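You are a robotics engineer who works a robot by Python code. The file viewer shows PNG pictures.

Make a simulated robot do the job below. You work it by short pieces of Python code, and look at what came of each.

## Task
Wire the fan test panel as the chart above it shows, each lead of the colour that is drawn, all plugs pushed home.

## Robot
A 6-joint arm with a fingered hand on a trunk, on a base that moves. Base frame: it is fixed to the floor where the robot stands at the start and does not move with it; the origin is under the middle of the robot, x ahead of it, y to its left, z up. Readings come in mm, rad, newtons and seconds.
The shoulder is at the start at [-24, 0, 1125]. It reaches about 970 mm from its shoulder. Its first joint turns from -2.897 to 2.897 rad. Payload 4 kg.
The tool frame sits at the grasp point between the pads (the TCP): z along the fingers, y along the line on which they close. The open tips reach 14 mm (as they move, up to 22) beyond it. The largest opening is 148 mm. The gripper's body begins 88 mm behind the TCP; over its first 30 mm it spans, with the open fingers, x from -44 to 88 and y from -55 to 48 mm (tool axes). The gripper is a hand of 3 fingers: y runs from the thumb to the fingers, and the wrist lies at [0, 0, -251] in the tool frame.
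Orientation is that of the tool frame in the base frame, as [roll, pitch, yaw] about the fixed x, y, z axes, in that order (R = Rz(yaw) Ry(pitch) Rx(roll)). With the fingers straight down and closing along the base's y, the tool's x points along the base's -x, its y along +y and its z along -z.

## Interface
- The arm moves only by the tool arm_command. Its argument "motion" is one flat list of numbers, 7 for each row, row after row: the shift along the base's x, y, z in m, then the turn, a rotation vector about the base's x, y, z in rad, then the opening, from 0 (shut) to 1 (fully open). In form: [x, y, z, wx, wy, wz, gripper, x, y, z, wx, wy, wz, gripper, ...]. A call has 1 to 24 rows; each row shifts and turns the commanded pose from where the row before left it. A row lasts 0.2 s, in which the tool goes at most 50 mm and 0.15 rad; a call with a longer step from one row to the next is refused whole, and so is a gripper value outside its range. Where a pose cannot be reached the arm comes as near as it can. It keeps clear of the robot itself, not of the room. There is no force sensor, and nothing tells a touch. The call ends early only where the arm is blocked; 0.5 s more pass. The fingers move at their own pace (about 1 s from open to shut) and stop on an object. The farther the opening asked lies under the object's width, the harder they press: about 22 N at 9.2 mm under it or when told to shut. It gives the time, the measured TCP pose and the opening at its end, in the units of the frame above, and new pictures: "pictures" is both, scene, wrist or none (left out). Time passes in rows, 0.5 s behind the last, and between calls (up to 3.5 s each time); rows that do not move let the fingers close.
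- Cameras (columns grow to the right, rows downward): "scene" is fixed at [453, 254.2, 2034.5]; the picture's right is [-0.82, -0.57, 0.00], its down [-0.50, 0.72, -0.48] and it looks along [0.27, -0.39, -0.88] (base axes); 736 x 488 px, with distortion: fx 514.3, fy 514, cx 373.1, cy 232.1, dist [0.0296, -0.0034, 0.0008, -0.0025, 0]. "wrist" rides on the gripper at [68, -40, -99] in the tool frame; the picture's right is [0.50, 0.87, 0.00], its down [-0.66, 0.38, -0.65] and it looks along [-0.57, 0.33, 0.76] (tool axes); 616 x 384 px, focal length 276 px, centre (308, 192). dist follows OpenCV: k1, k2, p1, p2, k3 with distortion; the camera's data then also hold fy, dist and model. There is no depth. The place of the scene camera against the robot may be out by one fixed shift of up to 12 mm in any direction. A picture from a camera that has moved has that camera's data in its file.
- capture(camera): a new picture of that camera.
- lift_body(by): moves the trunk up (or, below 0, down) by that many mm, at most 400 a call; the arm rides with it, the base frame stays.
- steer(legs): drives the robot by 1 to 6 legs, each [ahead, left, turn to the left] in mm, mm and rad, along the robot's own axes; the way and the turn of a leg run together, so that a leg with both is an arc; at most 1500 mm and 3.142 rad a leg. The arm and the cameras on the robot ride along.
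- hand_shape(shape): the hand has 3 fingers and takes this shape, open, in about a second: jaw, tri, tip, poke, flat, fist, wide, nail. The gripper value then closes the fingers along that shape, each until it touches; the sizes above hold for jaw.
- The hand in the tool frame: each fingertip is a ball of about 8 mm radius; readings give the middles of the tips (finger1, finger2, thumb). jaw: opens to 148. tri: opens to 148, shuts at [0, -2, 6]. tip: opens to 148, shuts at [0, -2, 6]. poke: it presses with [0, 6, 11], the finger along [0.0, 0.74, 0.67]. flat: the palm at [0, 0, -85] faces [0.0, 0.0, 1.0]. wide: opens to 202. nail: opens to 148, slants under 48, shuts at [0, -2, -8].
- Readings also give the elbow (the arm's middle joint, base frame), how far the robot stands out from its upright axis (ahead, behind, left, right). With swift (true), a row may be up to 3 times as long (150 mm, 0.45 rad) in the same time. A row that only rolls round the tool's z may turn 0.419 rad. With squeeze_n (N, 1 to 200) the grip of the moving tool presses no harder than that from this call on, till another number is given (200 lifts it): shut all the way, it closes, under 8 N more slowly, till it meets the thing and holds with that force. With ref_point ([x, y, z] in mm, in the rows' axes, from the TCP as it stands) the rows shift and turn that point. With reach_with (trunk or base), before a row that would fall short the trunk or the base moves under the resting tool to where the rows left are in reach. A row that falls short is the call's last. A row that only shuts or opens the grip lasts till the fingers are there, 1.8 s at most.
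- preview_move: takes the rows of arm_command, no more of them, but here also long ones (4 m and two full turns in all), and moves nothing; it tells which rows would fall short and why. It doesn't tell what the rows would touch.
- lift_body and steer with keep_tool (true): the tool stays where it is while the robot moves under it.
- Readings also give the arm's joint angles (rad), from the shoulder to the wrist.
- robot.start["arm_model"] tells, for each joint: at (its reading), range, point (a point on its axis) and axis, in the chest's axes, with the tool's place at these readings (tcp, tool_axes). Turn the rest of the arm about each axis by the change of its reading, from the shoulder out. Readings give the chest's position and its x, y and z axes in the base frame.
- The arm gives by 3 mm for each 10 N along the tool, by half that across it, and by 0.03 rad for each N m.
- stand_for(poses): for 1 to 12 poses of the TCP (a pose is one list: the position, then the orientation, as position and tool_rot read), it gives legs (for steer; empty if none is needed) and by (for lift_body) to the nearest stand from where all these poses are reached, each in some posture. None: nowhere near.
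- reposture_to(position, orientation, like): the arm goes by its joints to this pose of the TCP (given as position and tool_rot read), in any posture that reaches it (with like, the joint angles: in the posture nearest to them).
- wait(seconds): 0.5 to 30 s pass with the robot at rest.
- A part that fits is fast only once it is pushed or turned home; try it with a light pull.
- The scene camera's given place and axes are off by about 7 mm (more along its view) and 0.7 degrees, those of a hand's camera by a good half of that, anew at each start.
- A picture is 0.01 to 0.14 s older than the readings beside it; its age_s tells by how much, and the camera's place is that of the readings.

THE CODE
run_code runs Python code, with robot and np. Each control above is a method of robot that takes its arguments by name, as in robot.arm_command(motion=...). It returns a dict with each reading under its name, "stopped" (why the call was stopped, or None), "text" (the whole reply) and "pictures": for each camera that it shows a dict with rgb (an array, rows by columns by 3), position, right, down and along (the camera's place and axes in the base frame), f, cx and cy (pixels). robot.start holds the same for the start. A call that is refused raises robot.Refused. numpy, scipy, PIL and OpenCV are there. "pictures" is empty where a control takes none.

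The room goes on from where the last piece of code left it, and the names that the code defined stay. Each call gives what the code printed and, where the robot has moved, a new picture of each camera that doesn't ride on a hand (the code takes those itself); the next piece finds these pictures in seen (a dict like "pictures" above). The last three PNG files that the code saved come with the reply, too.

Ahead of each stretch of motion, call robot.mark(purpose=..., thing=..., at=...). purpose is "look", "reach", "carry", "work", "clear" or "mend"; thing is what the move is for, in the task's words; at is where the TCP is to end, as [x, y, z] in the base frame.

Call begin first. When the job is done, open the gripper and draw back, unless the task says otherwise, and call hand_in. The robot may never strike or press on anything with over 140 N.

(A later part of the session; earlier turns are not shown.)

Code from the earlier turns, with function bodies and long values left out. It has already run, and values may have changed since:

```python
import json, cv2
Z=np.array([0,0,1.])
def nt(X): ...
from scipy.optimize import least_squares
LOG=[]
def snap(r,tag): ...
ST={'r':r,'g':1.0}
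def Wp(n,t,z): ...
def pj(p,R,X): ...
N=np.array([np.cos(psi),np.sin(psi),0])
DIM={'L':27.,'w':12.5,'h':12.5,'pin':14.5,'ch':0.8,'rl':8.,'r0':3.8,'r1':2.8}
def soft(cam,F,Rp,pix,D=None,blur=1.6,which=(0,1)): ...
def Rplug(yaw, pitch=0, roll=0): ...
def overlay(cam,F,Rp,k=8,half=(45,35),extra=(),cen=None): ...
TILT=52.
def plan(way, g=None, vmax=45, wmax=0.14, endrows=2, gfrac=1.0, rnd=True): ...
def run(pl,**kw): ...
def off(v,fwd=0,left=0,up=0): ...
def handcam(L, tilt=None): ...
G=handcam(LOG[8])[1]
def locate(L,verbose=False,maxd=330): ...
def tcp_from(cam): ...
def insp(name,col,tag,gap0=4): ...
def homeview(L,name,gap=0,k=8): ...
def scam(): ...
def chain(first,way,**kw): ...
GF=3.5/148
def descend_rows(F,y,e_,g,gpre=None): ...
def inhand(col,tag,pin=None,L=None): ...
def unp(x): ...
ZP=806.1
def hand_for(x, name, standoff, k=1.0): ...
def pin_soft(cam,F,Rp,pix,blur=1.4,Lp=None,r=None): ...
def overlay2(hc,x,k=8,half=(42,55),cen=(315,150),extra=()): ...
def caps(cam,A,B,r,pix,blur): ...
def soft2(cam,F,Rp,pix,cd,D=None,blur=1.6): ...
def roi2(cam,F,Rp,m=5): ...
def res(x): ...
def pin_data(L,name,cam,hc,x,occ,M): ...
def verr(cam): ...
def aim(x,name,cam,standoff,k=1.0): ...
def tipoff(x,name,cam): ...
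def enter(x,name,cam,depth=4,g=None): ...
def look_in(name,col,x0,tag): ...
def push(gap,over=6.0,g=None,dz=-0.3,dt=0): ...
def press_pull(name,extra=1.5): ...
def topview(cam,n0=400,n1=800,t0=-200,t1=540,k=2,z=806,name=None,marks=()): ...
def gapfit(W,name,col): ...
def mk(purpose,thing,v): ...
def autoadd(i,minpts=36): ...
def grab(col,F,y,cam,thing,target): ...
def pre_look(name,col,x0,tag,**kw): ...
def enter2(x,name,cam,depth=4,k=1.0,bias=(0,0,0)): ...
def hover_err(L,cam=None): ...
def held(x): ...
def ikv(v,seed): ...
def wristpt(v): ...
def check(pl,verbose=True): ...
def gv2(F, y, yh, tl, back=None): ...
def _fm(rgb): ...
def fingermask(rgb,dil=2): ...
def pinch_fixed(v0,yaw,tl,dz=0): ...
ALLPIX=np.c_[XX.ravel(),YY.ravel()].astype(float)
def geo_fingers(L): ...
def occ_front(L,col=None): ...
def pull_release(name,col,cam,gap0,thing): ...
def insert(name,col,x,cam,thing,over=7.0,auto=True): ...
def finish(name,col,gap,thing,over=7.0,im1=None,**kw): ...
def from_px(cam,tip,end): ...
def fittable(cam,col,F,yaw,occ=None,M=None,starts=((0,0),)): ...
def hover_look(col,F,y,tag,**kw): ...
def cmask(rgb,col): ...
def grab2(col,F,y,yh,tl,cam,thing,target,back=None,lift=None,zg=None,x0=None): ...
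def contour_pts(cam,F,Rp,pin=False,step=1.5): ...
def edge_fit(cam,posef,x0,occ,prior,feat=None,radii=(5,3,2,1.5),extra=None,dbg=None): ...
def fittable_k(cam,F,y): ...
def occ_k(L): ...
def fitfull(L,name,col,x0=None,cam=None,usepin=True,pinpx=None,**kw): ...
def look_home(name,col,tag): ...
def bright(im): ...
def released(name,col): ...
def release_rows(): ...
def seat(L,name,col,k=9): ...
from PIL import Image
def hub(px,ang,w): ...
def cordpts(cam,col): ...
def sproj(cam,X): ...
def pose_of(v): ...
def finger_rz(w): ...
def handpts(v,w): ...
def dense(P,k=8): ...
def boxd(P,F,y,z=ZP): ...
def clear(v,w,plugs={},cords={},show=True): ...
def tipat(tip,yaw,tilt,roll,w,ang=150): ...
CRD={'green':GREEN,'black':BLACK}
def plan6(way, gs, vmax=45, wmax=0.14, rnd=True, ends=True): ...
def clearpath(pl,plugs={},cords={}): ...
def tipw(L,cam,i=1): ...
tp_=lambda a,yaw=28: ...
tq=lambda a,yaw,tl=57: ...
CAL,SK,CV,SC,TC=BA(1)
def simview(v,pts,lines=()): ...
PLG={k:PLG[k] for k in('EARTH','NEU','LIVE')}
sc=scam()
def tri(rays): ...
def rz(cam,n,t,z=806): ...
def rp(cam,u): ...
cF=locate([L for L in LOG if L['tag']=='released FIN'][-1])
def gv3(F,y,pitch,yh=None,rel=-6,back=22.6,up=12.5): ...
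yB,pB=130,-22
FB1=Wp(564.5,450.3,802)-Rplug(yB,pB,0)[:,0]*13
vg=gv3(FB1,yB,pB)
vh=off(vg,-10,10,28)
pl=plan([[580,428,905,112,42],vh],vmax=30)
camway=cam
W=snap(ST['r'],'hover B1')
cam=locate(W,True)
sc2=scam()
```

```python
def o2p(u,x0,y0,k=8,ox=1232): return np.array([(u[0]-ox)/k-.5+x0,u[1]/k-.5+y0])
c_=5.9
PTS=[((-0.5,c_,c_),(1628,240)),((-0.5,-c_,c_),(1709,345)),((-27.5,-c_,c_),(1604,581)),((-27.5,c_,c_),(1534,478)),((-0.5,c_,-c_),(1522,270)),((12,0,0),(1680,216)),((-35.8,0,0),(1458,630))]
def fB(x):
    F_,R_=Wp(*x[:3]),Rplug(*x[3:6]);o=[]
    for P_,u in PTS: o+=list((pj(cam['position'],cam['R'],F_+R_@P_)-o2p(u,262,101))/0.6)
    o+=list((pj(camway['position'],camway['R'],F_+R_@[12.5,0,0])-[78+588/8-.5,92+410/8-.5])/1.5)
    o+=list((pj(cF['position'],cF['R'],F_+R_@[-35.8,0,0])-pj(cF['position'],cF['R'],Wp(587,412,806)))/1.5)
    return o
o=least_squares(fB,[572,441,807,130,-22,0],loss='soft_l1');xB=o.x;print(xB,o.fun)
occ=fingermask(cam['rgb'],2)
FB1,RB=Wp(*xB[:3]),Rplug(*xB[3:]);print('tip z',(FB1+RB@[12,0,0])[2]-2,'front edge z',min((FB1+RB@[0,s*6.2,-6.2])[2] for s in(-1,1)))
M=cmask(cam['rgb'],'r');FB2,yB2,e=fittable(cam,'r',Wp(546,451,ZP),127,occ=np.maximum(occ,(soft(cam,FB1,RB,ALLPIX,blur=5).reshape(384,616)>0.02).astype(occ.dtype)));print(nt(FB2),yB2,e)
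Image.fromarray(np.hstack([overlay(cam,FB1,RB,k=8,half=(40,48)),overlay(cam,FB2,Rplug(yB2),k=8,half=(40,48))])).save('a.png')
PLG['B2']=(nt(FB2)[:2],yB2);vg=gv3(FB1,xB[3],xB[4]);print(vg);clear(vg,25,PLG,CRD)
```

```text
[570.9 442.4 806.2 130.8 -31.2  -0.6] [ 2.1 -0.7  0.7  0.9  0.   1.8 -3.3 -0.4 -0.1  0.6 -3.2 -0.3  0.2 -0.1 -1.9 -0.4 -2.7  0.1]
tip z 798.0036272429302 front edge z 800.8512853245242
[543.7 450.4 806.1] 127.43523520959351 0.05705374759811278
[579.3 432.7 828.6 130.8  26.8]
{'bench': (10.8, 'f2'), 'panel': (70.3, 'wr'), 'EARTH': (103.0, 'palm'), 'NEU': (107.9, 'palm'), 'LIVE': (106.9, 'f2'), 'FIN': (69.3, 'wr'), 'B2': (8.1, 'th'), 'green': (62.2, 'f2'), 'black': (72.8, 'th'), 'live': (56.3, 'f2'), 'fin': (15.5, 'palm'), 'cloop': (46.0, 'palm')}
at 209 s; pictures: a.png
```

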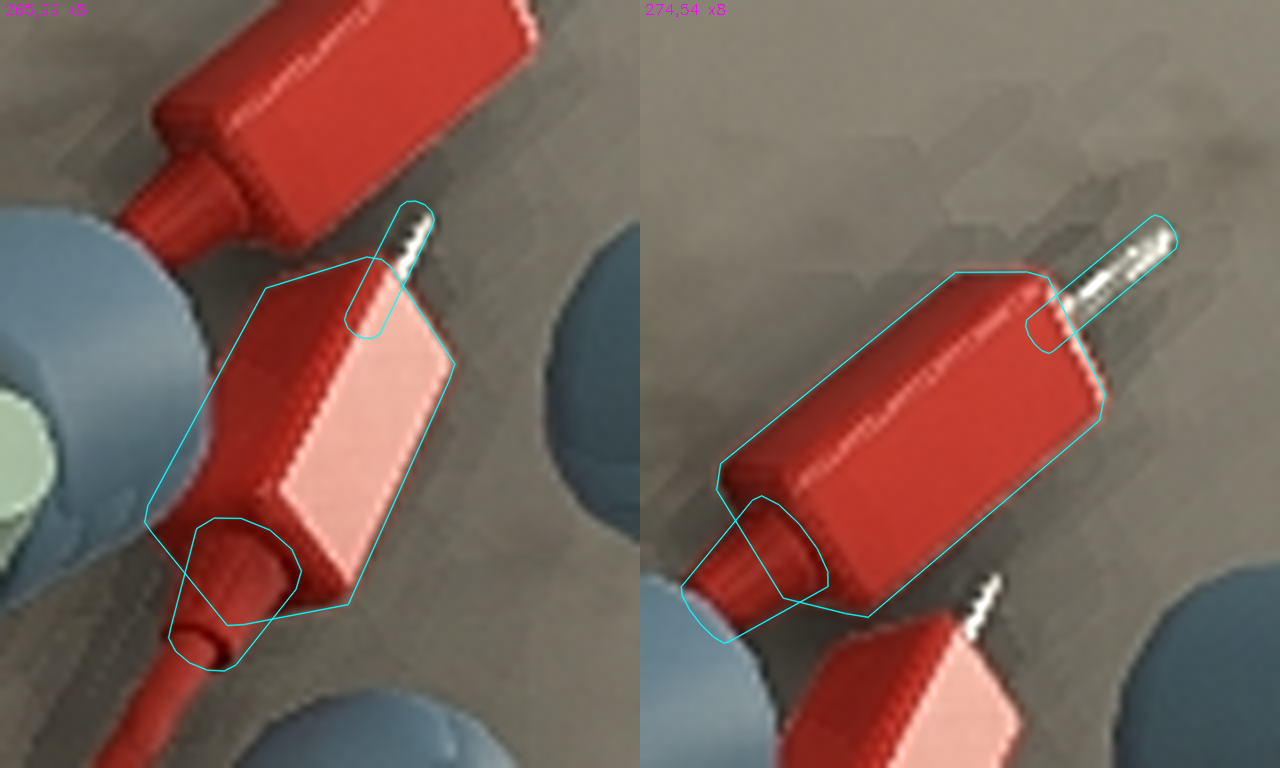

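```python
PTS=[((-0.5,c_,c_),(1631,238)),((-0.5,-c_,c_),(1709,345)),((-27.5,-c_,c_),(1602,584)),((-27.5,c_,c_),(1530,477)),((12,0,0),(1679,216)),((-35.8,0,0),(1457,631))]
occ2=np.maximum(occ,(soft(cam,FB2,Rplug(yB2),ALLPIX,blur=3).reshape(384,616)>0.02).astype(occ.dtype))
a=cam['rgb'].astype(np.float32);Mr=np.clip((a[...,0]-a[...,1]-12)/45,0,1)
def low(F_,R_): return min((F_+R_@[12,0,0])[2]-2,*[(F_+R_@[-0.4,s*6.1,-6.1])[2] for s in(-1,1)])
def fB2(x,pix,bl):
    F_,R_=Wp(*x[:3]),Rplug(*x[3:6]);o=[]
    for P_,u in PTS: o+=list((pj(cam['position'],cam['R'],F_+R_@P_)-o2p(u,262,101))/0.9)
    o+=list((pj(cF['position'],cF['R'],F_+R_@[-35.8,0,0])-pj(cF['position'],cF['R'],Wp(587,412,806)))/4)
    return np.r_[o,(low(F_,R_)-799.8)/0.4,soft2(cam,F_,R_,pix,0.,blur=bl)-Mr[pix[:,1],pix[:,0]]]
x_=xB.copy()
for bl in (2.5,1.6):
    pix=roi2(cam,Wp(*x_[:3]),Rplug(*x_[3:]),4);pix=pix[occ2[pix[:,1],pix[:,0]]==0]
    o=least_squares(lambda d:fB2(x_+d,pix,bl),np.zeros(6)+.01,loss='soft_l1',f_scale=.6);x_=x_+o.x
print(x_,o.fun[:15],o.cost);xB=x_;FB1,RB=Wp(*xB[:3]),Rplug(*xB[3:])
Image.fromarray(overlay(cam,FB1,RB,k=9,half=(40,48))).save('a.png')
vg=gv3(FB1,xB[3],xB[4]);print(vg);clear(vg,25,PLG,CRD)
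```

```text
[570.2 441.5 808.1 130.9 -30.3  -0.6] [ 1.4 -0.9  1.   0.1  0.2  0.8 -2.  -0.2 -1.3 -1.1 -0.2 -0.2 -0.8  0.5  0.6] 8.11845988888861
[578.8 431.5 830.3 130.9  27.7]
{'bench': (12.4, 'f2'), 'panel': (68.4, 'wr'), 'EARTH': (102.8, 'palm'), 'NEU': (107.2, 'palm'), 'LIVE': (107.1, 'f2'), 'FIN': (69.9, 'wr'), 'B2': (9.3, 'th'), 'green': (62.0, 'f2'), 'black': (72.3, 'th'), 'live': (56.3, 'f2'), 'fin': (15.2, 'palm'), 'cloop': (45.8, 'palm')}
at 209 s; pictures: a.png
```

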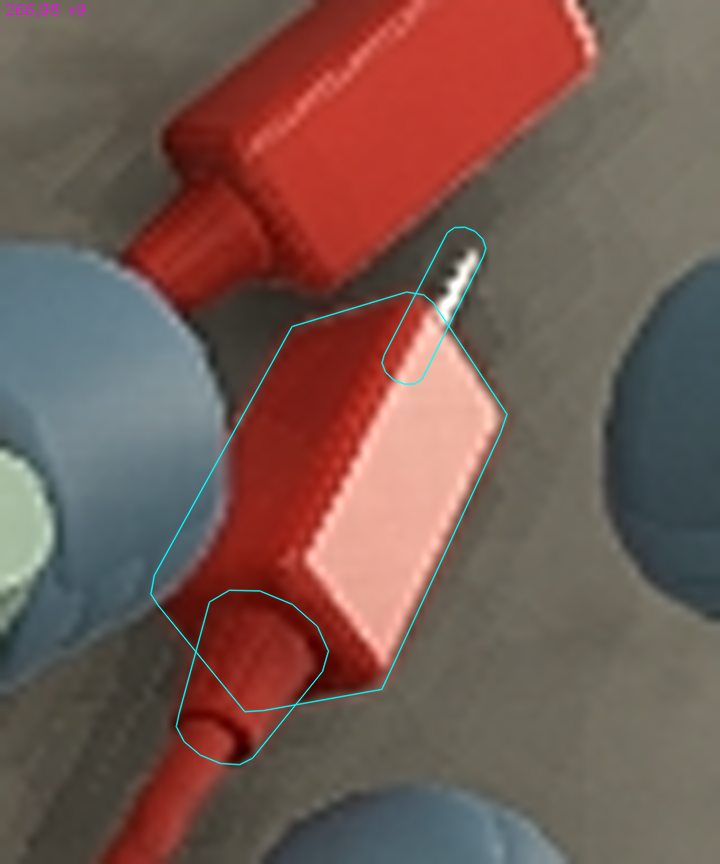

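```python
e_=hover_err(LOG[-1],cam);vg=gv3(FB1,xB[3],xB[4],up=12.0)-e_;print(e_,vg)
vu=vg+[0,0,12,0,0]+np.r_[nt(RB[:,2]*2)[:2],0,0,0]
pl=plan([vu,vg],vmax=13);assert check(pl);clearpath(pl,PLG,CRD)
mk('reach','second red lead, first plug',vg);run(pl)
W=snap(ST['r'],'at B1');c2=locate(W);hc,_=handcam(W);p_,R_=tcp_from(c2);RH=R_@G.T
Rr=RH.T@RB;x0=np.r_[RH.T@(FB1-p_),np.degrees(np.arctan2(Rr[1,0],Rr[0,0])),np.degrees(np.arcsin(Rr[2,0])),0];print('expected in hand',x0,(W['tips']@G.T).ravel())
Image.fromarray(np.hstack([cv2.resize(W['rgb'],None,fx=2,fy=2,interpolation=cv2.INTER_CUBIC),overlay2(hc,np.array([22.6*np.cos(.105)-1.25,0,-12-2.3,0,-6,0]),k=8,half=(40,48),cen=(312,158))])).save('a.png')
```

```text
[-0.4  0.7 -0.9  0.   0. ] [579.4 430.6 830.7 130.9  27.7]
rows 4 max ik err 0.0 wrist n 721 cam n 524 q min [ -16.   55.   77. -151.  -61.  103.] max [ -13.   56.   79. -147.  -55.  107.] max step [2. 1. 1. 3. 4. 3.]
{'bench': (12.9, 'th', 3), 'panel': (49.3, 'wr', 0), 'EARTH': (102.1, 'palm', 0), 'NEU': (100.8, 'palm', 0), 'LIVE': (105.8, 'f2', 0), 'FIN': (70.1, 'wr', 3), 'B2': (10.4, 'th', 3), 'green': (58.9, 'f2', 0), 'black': (70.5, 'th', 0), 'live': (55.6, 'f2', 3), 'fin': (14.8, 'palm', 3), 'cloop': (45.6, 'palm', 3)}
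t 210.5 cmd [579.4 430.6 830.7 130.9  27.7] err [ 0.3  1.5 -2.3] [ 0.1 -0.1 -0. ] gw 26.2 q [ -17.   57.   78. -150.  -55.  107.]
expected in hand [ 21.6   0.7 -13.2  -0.1  -6.    0. ] [ 16.1   0.3  11.7  -1.6 -18.7 -11.8  -2.   17.3 -11.8]
at 211 s; pictures: scene, a.png
```

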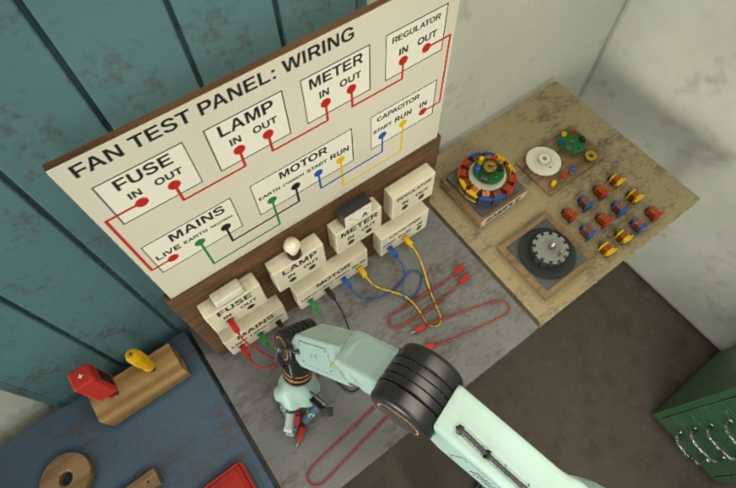

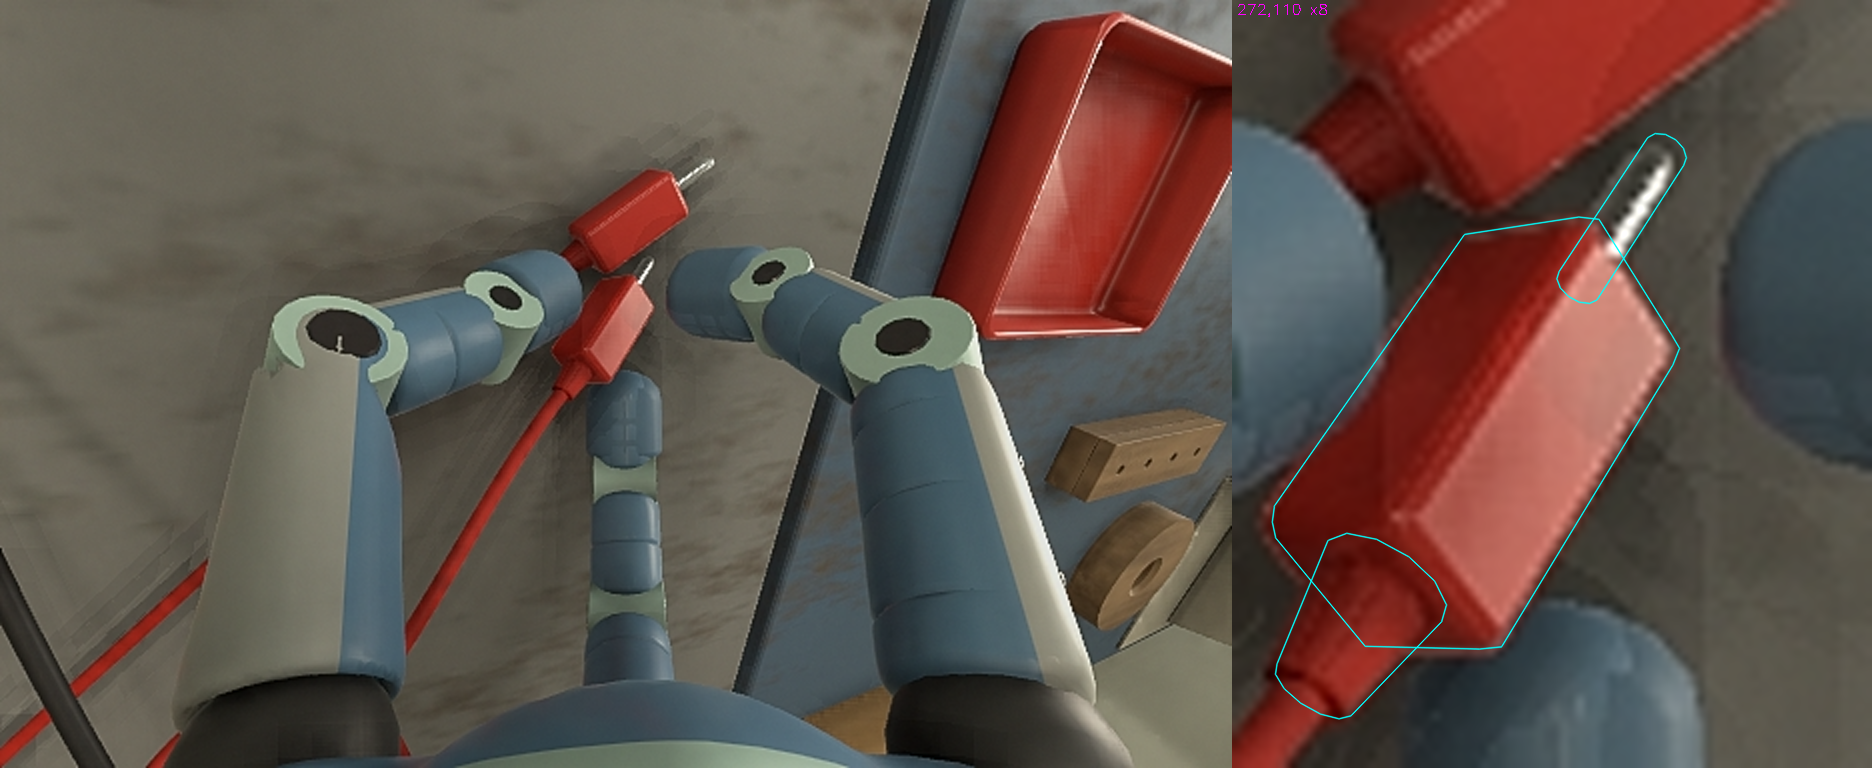

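```python
v0=ST['cmd'].copy();r=run([(v0,GF)]*3);Wc=snap(r,'closed');print((Wc['tips']@G.T).ravel())
robot.mark(purpose='carry',thing='red lead to FUSE OUT',at=[float(a) for a in SK['FOUT']-N*24+Z*12])
r=run([(v0+[0,0,4,0,0.5],GF),(v0+[0.5,-1,12,-2,2.5],GF),(v0+[1,-3,25,-6,6],GF)]);W=snap(r,'lift')
x,hc,cam,cs,_=fitfull(W,None,'r',x0=[21.5,0,-14,1,-7,0]);print('tips',(W['tips']@G.T).ravel(),'\n plug',x,'cost %.1f'%cs,held(x))
Image.fromarray(np.hstack([cv2.resize(W['rgb'],None,fx=2,fy=2,interpolation=cv2.INTER_CUBIC),overlay2(hc,x,k=8,half=(40,48),cen=(312,158))])).save('b.png')
vp=hand_for(x+[0,0,0,0,0.5,0],'FOUT',12.5)+[0,-0.5,1,0,0];print(vp)
pl=plan([[585,415,915,90,50],[620,390,1020,30,58],[690,384,1050,3,vp[4]],vp],vmax=35);print(check(pl));clearpath(pl,PLG,CRD)
```

```text
t 212.0 cmd [579.4 430.6 830.7 130.9  27.7] err [ 0.3  1.5 -1.1] [ 0.1 -0.1 -0. ] gw 13.6 q [ -16.   57.   78. -150.  -55.  107.]
[  5.   -0.6   2.4   1.8 -12.2  -7.3   0.7  11.3  -8.5]
t 213.1 cmd [580.4 427.6 855.7 124.9  33.7] err [ 1.8  1.8 -0.6] [-0.2 -0.1  0.1] gw 13.6 q [ -14.   55.   79. -144.  -58.  106.]
tips [  4.1   0.1   1.8  -0.1 -11.   -7.7   0.7  11.3  -8.5] 
 plug [ 19.5   0.2 -15.7   1.4 -16.3   0.4] cost 8.4 True
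[ 733.6  383.4 1039.3   -1.4   67.8]
rows 18 max ik err 0.0 wrist n 711 cam n 662 q min [ -28.   24.   82. -140.  -57.   36.] max [ -6.  53. 129.  44. -38. 106.] max step [ 3.  4.  7. 15.  3.  7.]
True
{'bench': (42.7, 'th', 0), 'panel': (32.6, 'f1', 17), 'EARTH': (110.1, 'palm', 0), 'NEU': (110.4, 'palm', 0), 'LIVE': (113.6, 'f2', 0), 'FIN': (28.6, 'th', 17), 'B2': (31.8, 'th', 0), 'green': (70.1, 'f2', 0), 'black': (83.5, 'palm', 0), 'live': (67.1, 'f2', 0), 'fin': (16.5, 'th', 17), 'cloop': (54.0, 'f2', 1)}
at 213 s; pictures: scene, b.png
```

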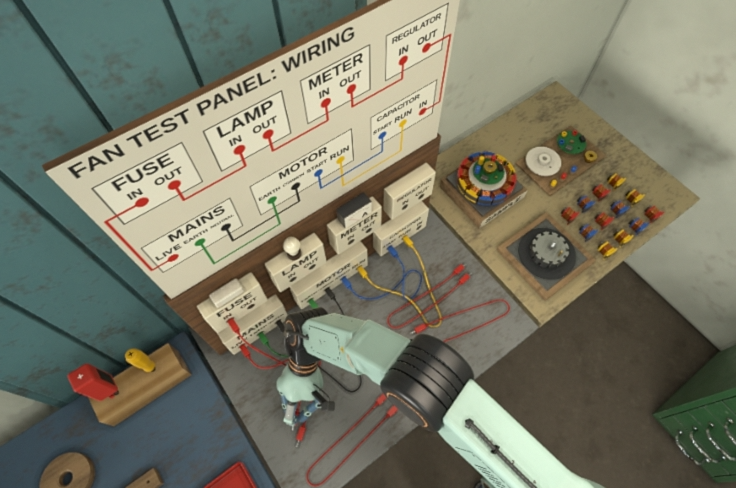

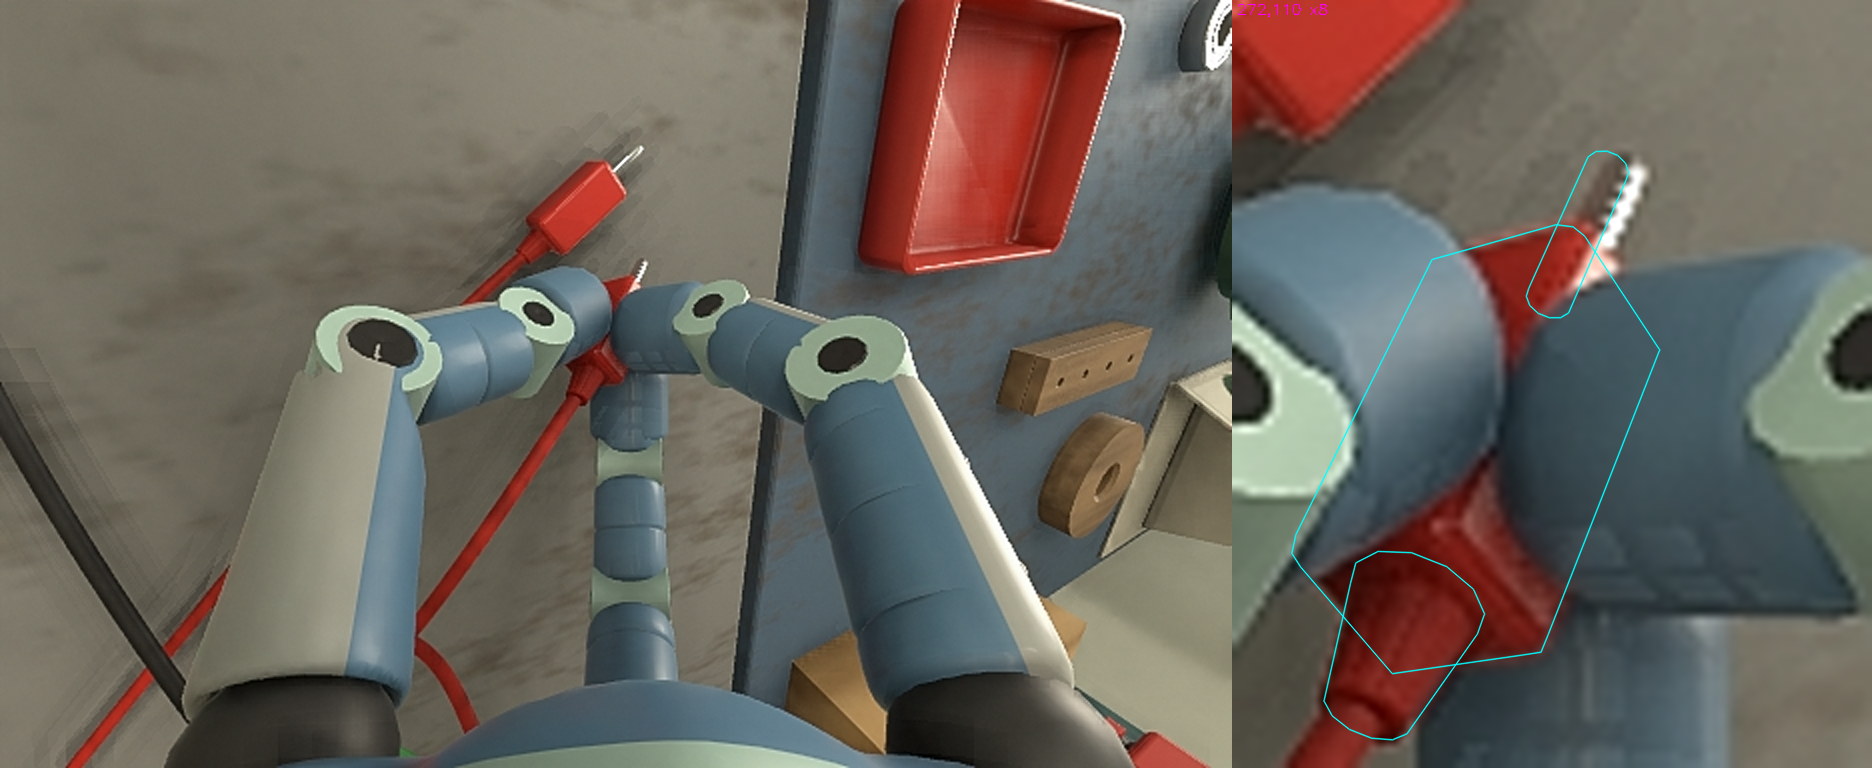

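```python
a=W['rgb'].astype(np.float32);Mr=np.clip((a[...,0]-a[...,1]-12)/45,0,1)
x,hc,cam,cs,_=fitfull(W,None,'r',x0=x,pinpx=np.array([321.2,132.2]),M=Mr);print(x,cs)
vp=hand_for(x+[0,0,0,0,0.5,0],'FOUT',13)+[0,-0.5,1,0,0];print(vp)
pl=plan([[585,415,915,90,50],[620,390,1020,30,58],[690,384,1050,3,vp[4]],vp],vmax=35);assert check(pl)
run(pl);W,x,cam,to,an=pre_look('FOUT','r',x,'pre FOUT');topview(scam(),name='b.png')
```

```text
[ 20.    0.1 -14.3   1.  -13.7  -0.6] 9.872514629371345
[ 733.5  383.3 1038.8   -1.    65.2]
rows 18 max ik err 0.0 wrist n 711 cam n 666 q min [ -28.   24.   82. -140.  -57.   33.] max [ -6.  53. 129.  46. -38. 106.] max step [ 3.  4.  7. 16.  2.  7.]
t 217.2 cmd [ 733.5  383.3 1038.8   -1.    65.2] err [ 0.6  2.4 -0.7] [-0.1 -0.  -0.1] gw 14.4 q [-28.  34. 109.  46. -41.  33.]
tips [  3.6   0.6   1.6  -0.8 -10.7  -8.   -0.8  11.2  -7.5] 
 plug [ 19.4   0.4 -15.6   1.2 -14.   -0.5] cost 11.0 pin used True {'FOUT': 48, 'LIN': 36, 'LOUT': 23} 
 tip rel socket [-12.4   2.   -2. ] angles [ 0.2 -0.8]
at 217 s; pictures: scene, a.png, b.png
```

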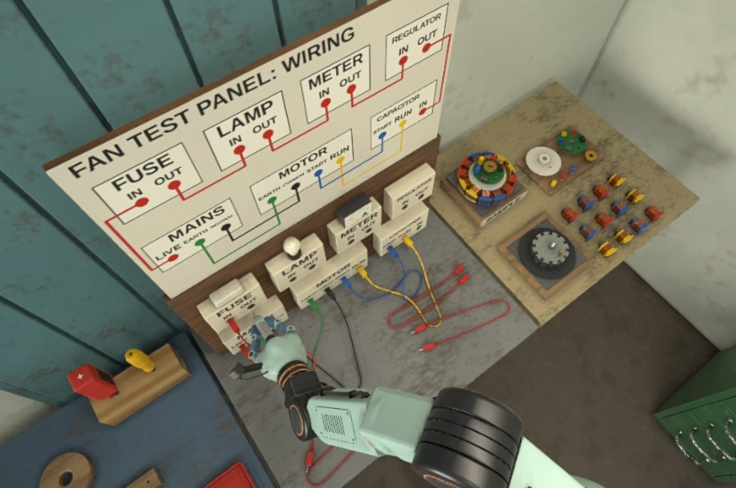

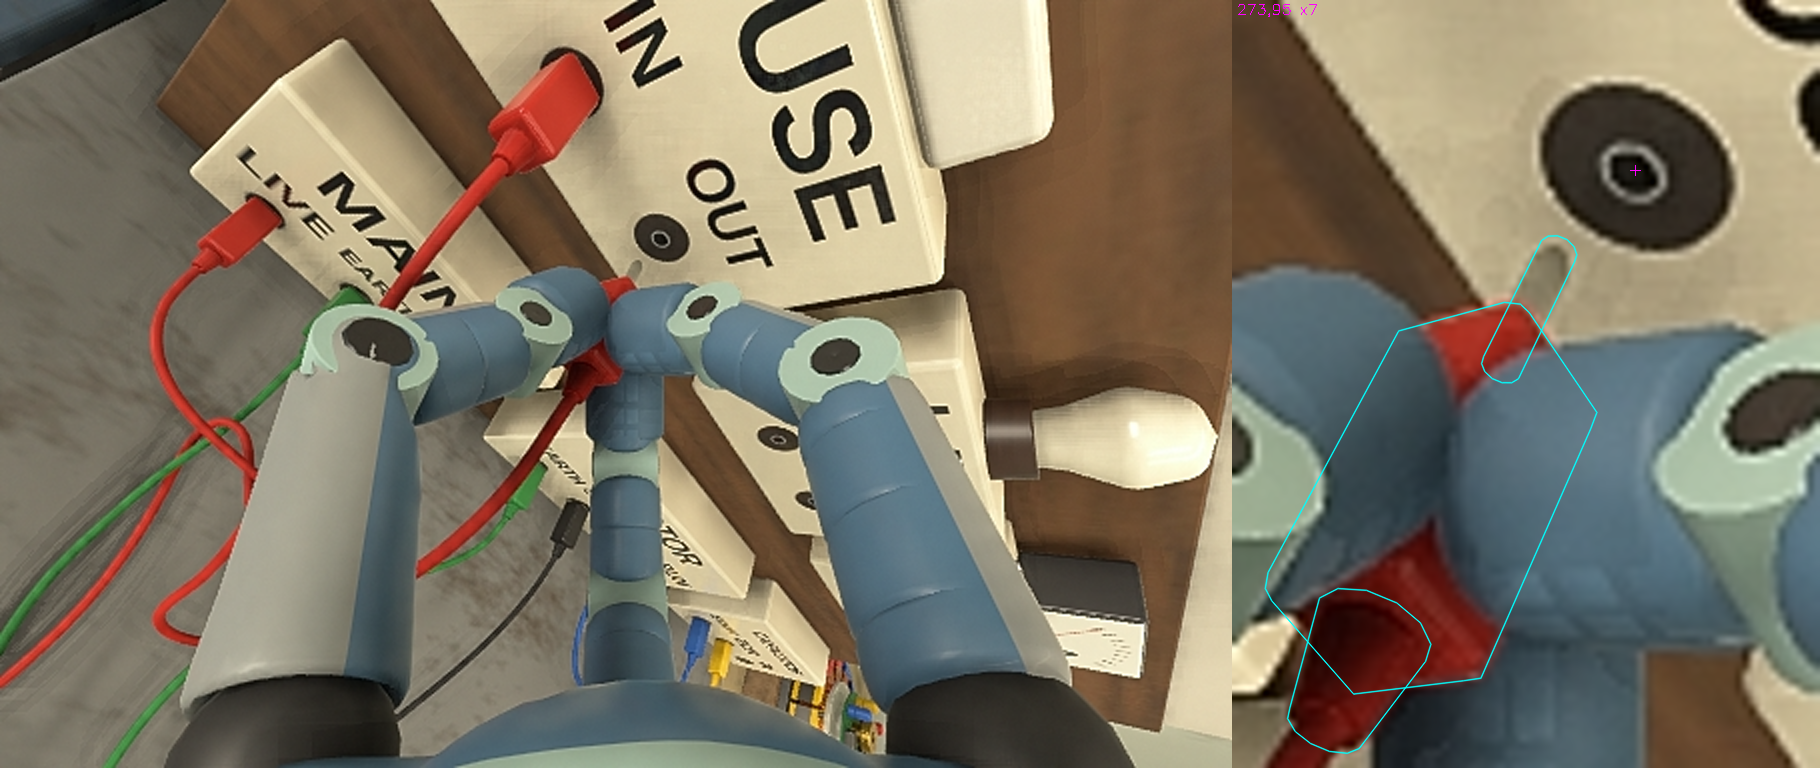

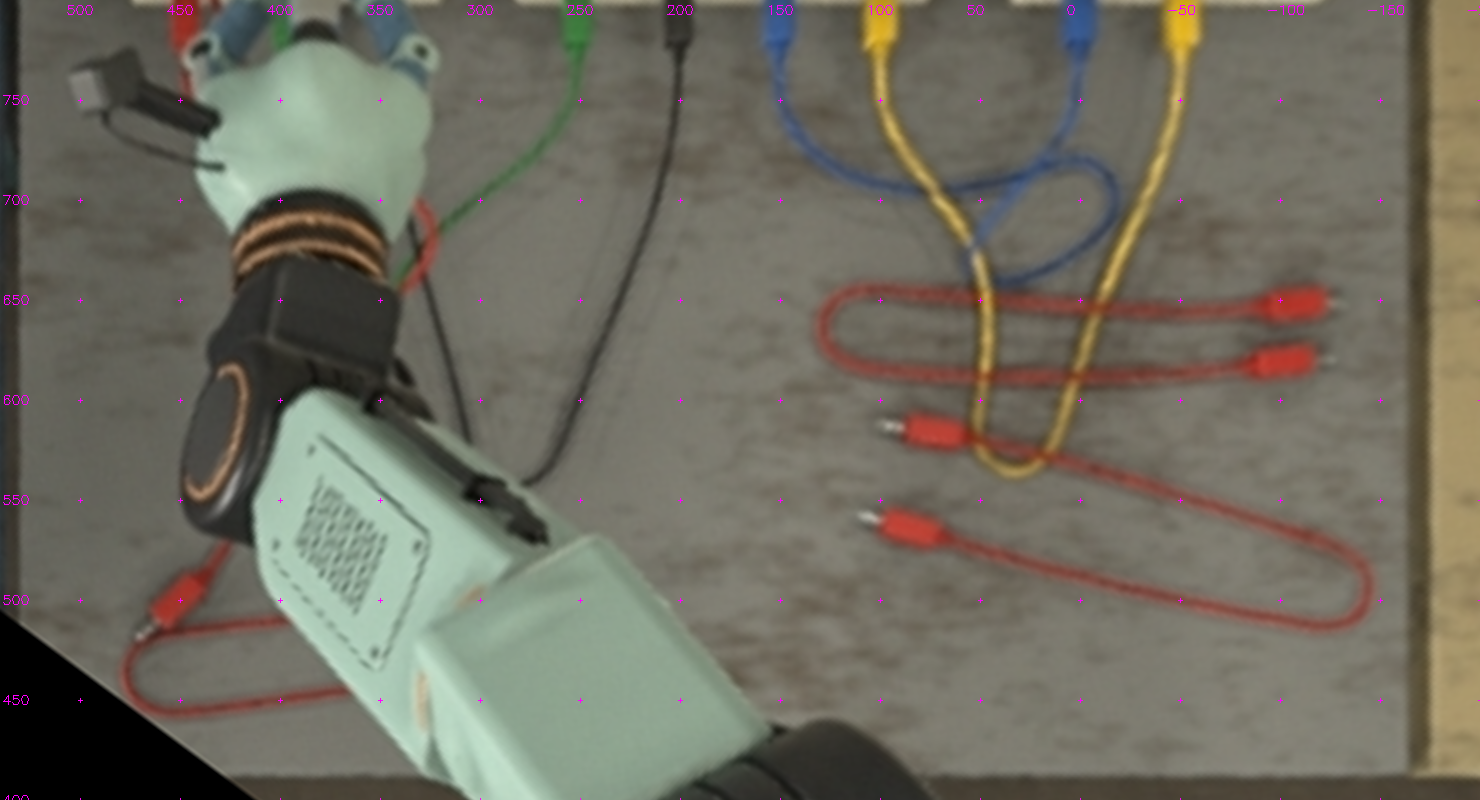

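```python
ok,x,cam,Fw=insert('FOUT','r',x,cam,'red plug in FUSE OUT');print(ok)
```

```text
t 218.7 cmd [ 750.   381.4 1040.2   -1.2   66. ] err [ 0.6  2.8 -1.8] [0.  0.  0.2] gw 14.4 q [-27.  36. 107.  45. -41.  33.]
tips [  3.6  -0.6   1.7  -0.9 -10.1  -7.8  -0.8  11.2  -7.5] 
 plug [ 19.2   1.1 -14.6   3.  -12.7  -0.7] front rel socket [-10.7   0.6   1.2] angles [2.  1.2] defl [ 0.4  2.  -0.9] cost 11.6
t 220.6 cmd [ 767.7  381.4 1038.5   -1.2   66. ] err [-5.6  2.6  0.2] [0.2 0.1 0.4] gw 14.8 q [-26.  37. 104.  45. -39.  32.]
push FOUT tips [  3.8   0.6   1.3  -0.9 -10.1  -7.8  -0.8  11.2  -7.5] gap -0.6 angles [ 1.5  2.  -1.7] defl [-5.6  1.8 -0.3] tcp-socket [-21.1  -0.3   9.7]
t 221.5 cmd [ 759.6  381.4 1040.7   -1.2   66. ] err [ 0.6  1.  -3.4] [-0.1  0.1  0.2] gw 14.9 q [-26.  36. 105.  45. -40.  32.]
pull FOUT tips [  4.9   1.6   2.2  -0.9 -10.1  -7.8  -0.8  11.2  -7.5] gap -1.1 angles [ 3.   2.  -0.1] defl [ 2.   1.  -2.4] tcp-socket [-21.6  -1.1   9.8]
t 223.1 cmd [ 743.6  383.4 1056.7   -1.2   66. ] err [ 0.1  0.5 -1. ] [-0.1  0.1  0.2] gw 24.7 q [-27.  33. 108.  47. -40.  32.]
True
at 223 s; pictures: scene, c.png, a.png, b.png
```

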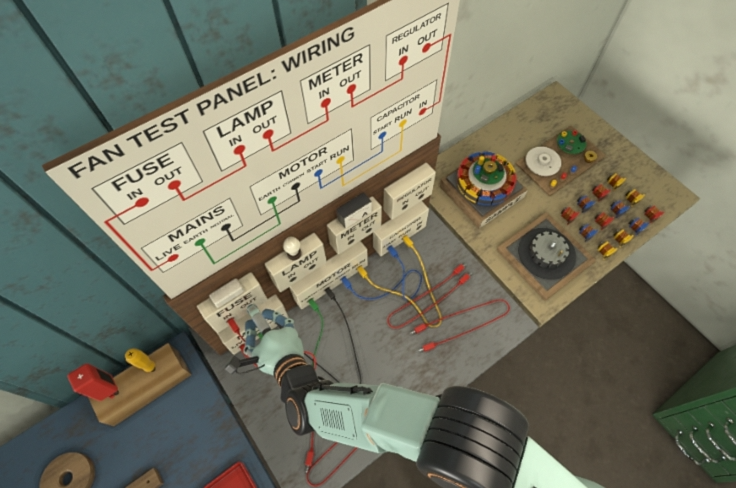

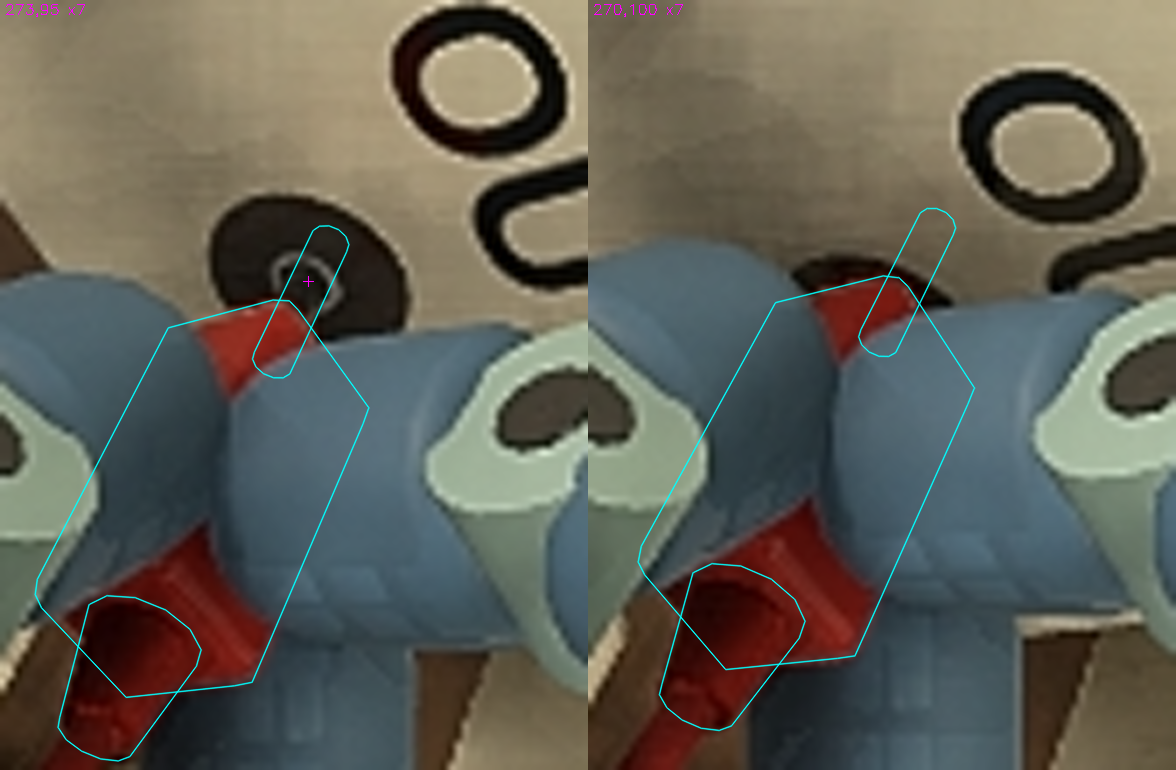

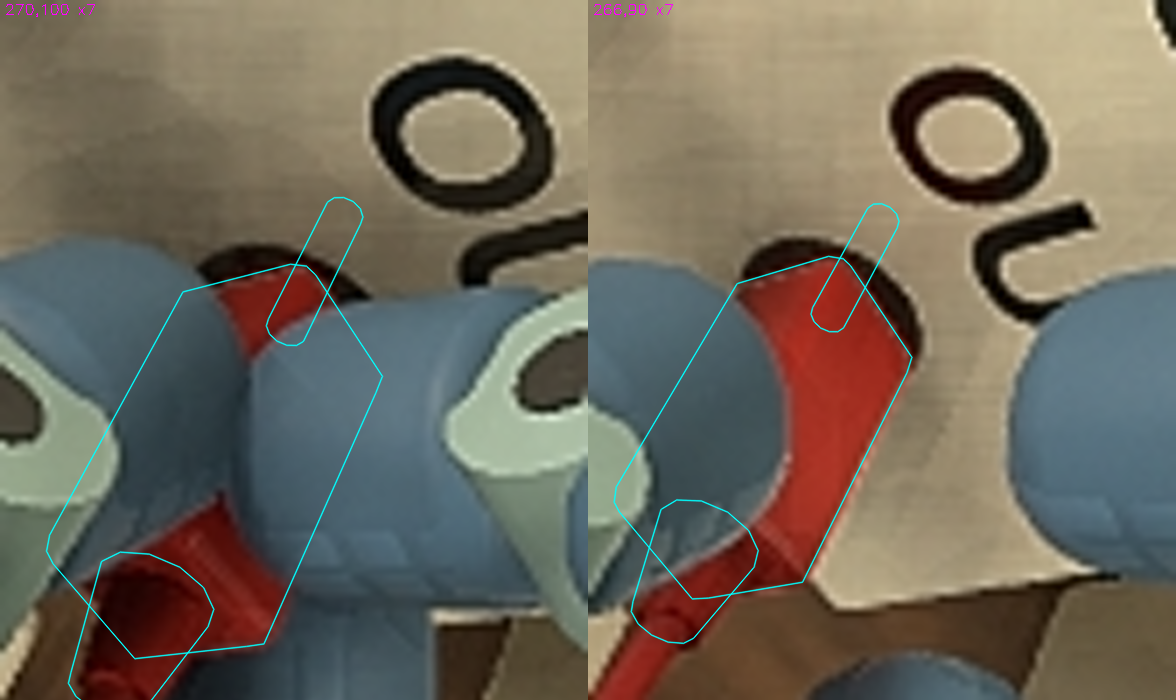

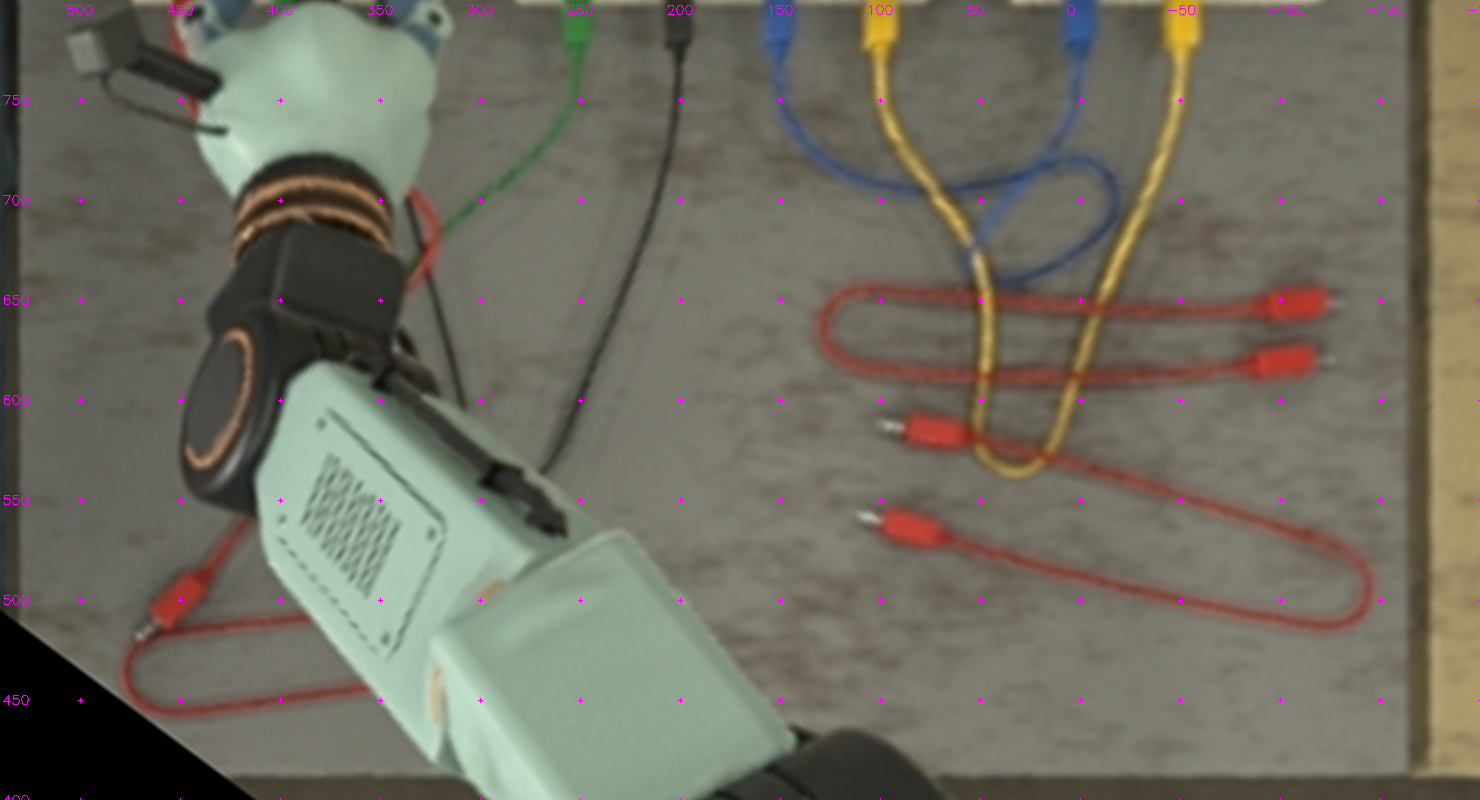

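```python
PLG={k:PLG[k] for k in('EARTH','NEU','LIVE','FIN')};PLG['FOUT']=((783.1,383.5),0,1028.5)
CRD['fout']=dense([[745,383,1028],[728,383,1020],[705,380,990],[680,378,930],[655,375,860],[650,375,835]])
F=Wp(491,460,ZP);y=137;yh=134
vg=gv2(F,y,yh,52);vh=off(vg,-10,8,28);print(vg)
pl=plan([[690,390,1075,4,62],[570,420,1000,55,54],[510,428,890,122,52],vh],vmax=45);ok=check(pl);clearpath(pl,PLG,CRD);clear(vg,25,PLG,CRD);check([(vg,0)])
assert ok
mk('reach','second red lead, second plug',vg);run(pl)
cam,F,y=hover_look('r',F,y,'hover B2');topview(scam(),name='b.png')
```

```text
[507.5 444.6 818.8 134.   52. ]
rows 19 max ik err 0.0 wrist n 705 cam n 649 q min [ -28.   22.   82. -136.  -72.   31.] max [ -7.  60. 129.  46. -32.  91.] max step [ 3.  5.  7. 16.  4.  9.]
{'bench': (27.2, 'f2', 18), 'panel': (25.9, 'f1', 0), 'EARTH': (135.1, 'wr', 18), 'NEU': (115.4, 'wr', 18), 'LIVE': (152.5, 'palm', 18), 'FIN': (23.3, 'th', 0), 'FOUT': (16.4, 'f2', 0), 'green': (90.0, 'palm', 18), 'black': (73.7, 'palm', 18), 'live': (92.7, 'palm', 18), 'fin': (22.9, 'th', 0), 'cloop': (52.0, 'palm', 18), 'fout': (16.6, 'f2', 0)}
{'bench': (-0.8, 'f2'), 'panel': (78.7, 'wr'), 'EARTH': (112.2, 'wr'), 'NEU': (93.4, 'wr'), 'LIVE': (141.0, 'wr'), 'FIN': (111.6, 'wr'), 'FOUT': (81.7, 'wr'), 'green': (70.7, 'palm'), 'black': (60.4, 'palm'), 'live': (77.1, 'palm'), 'fin': (38.2, 'palm'), 'cloop': (39.2, 'palm'), 'fout': (28.9, 'wr')}
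rows 1 max ik err 0.0 wrist n 704 cam n 479 q min [ -13.   64.   79. -135.  -70.   90.] max [ -13.   64.   79. -135.  -70.   90.] max step 
t 227.3 cmd [508.7 431.9 846.8 134.   52. ] err [ 1.   0.8 -0.8] [ 0.3 -0.1  0. ] gw 24.5 q [ -12.   60.   82. -135.  -72.   89.]
plug [488.9 460.5 806.1] 133.9 rms 0.195
at 227 s; pictures: scene, a.png, b.png
```

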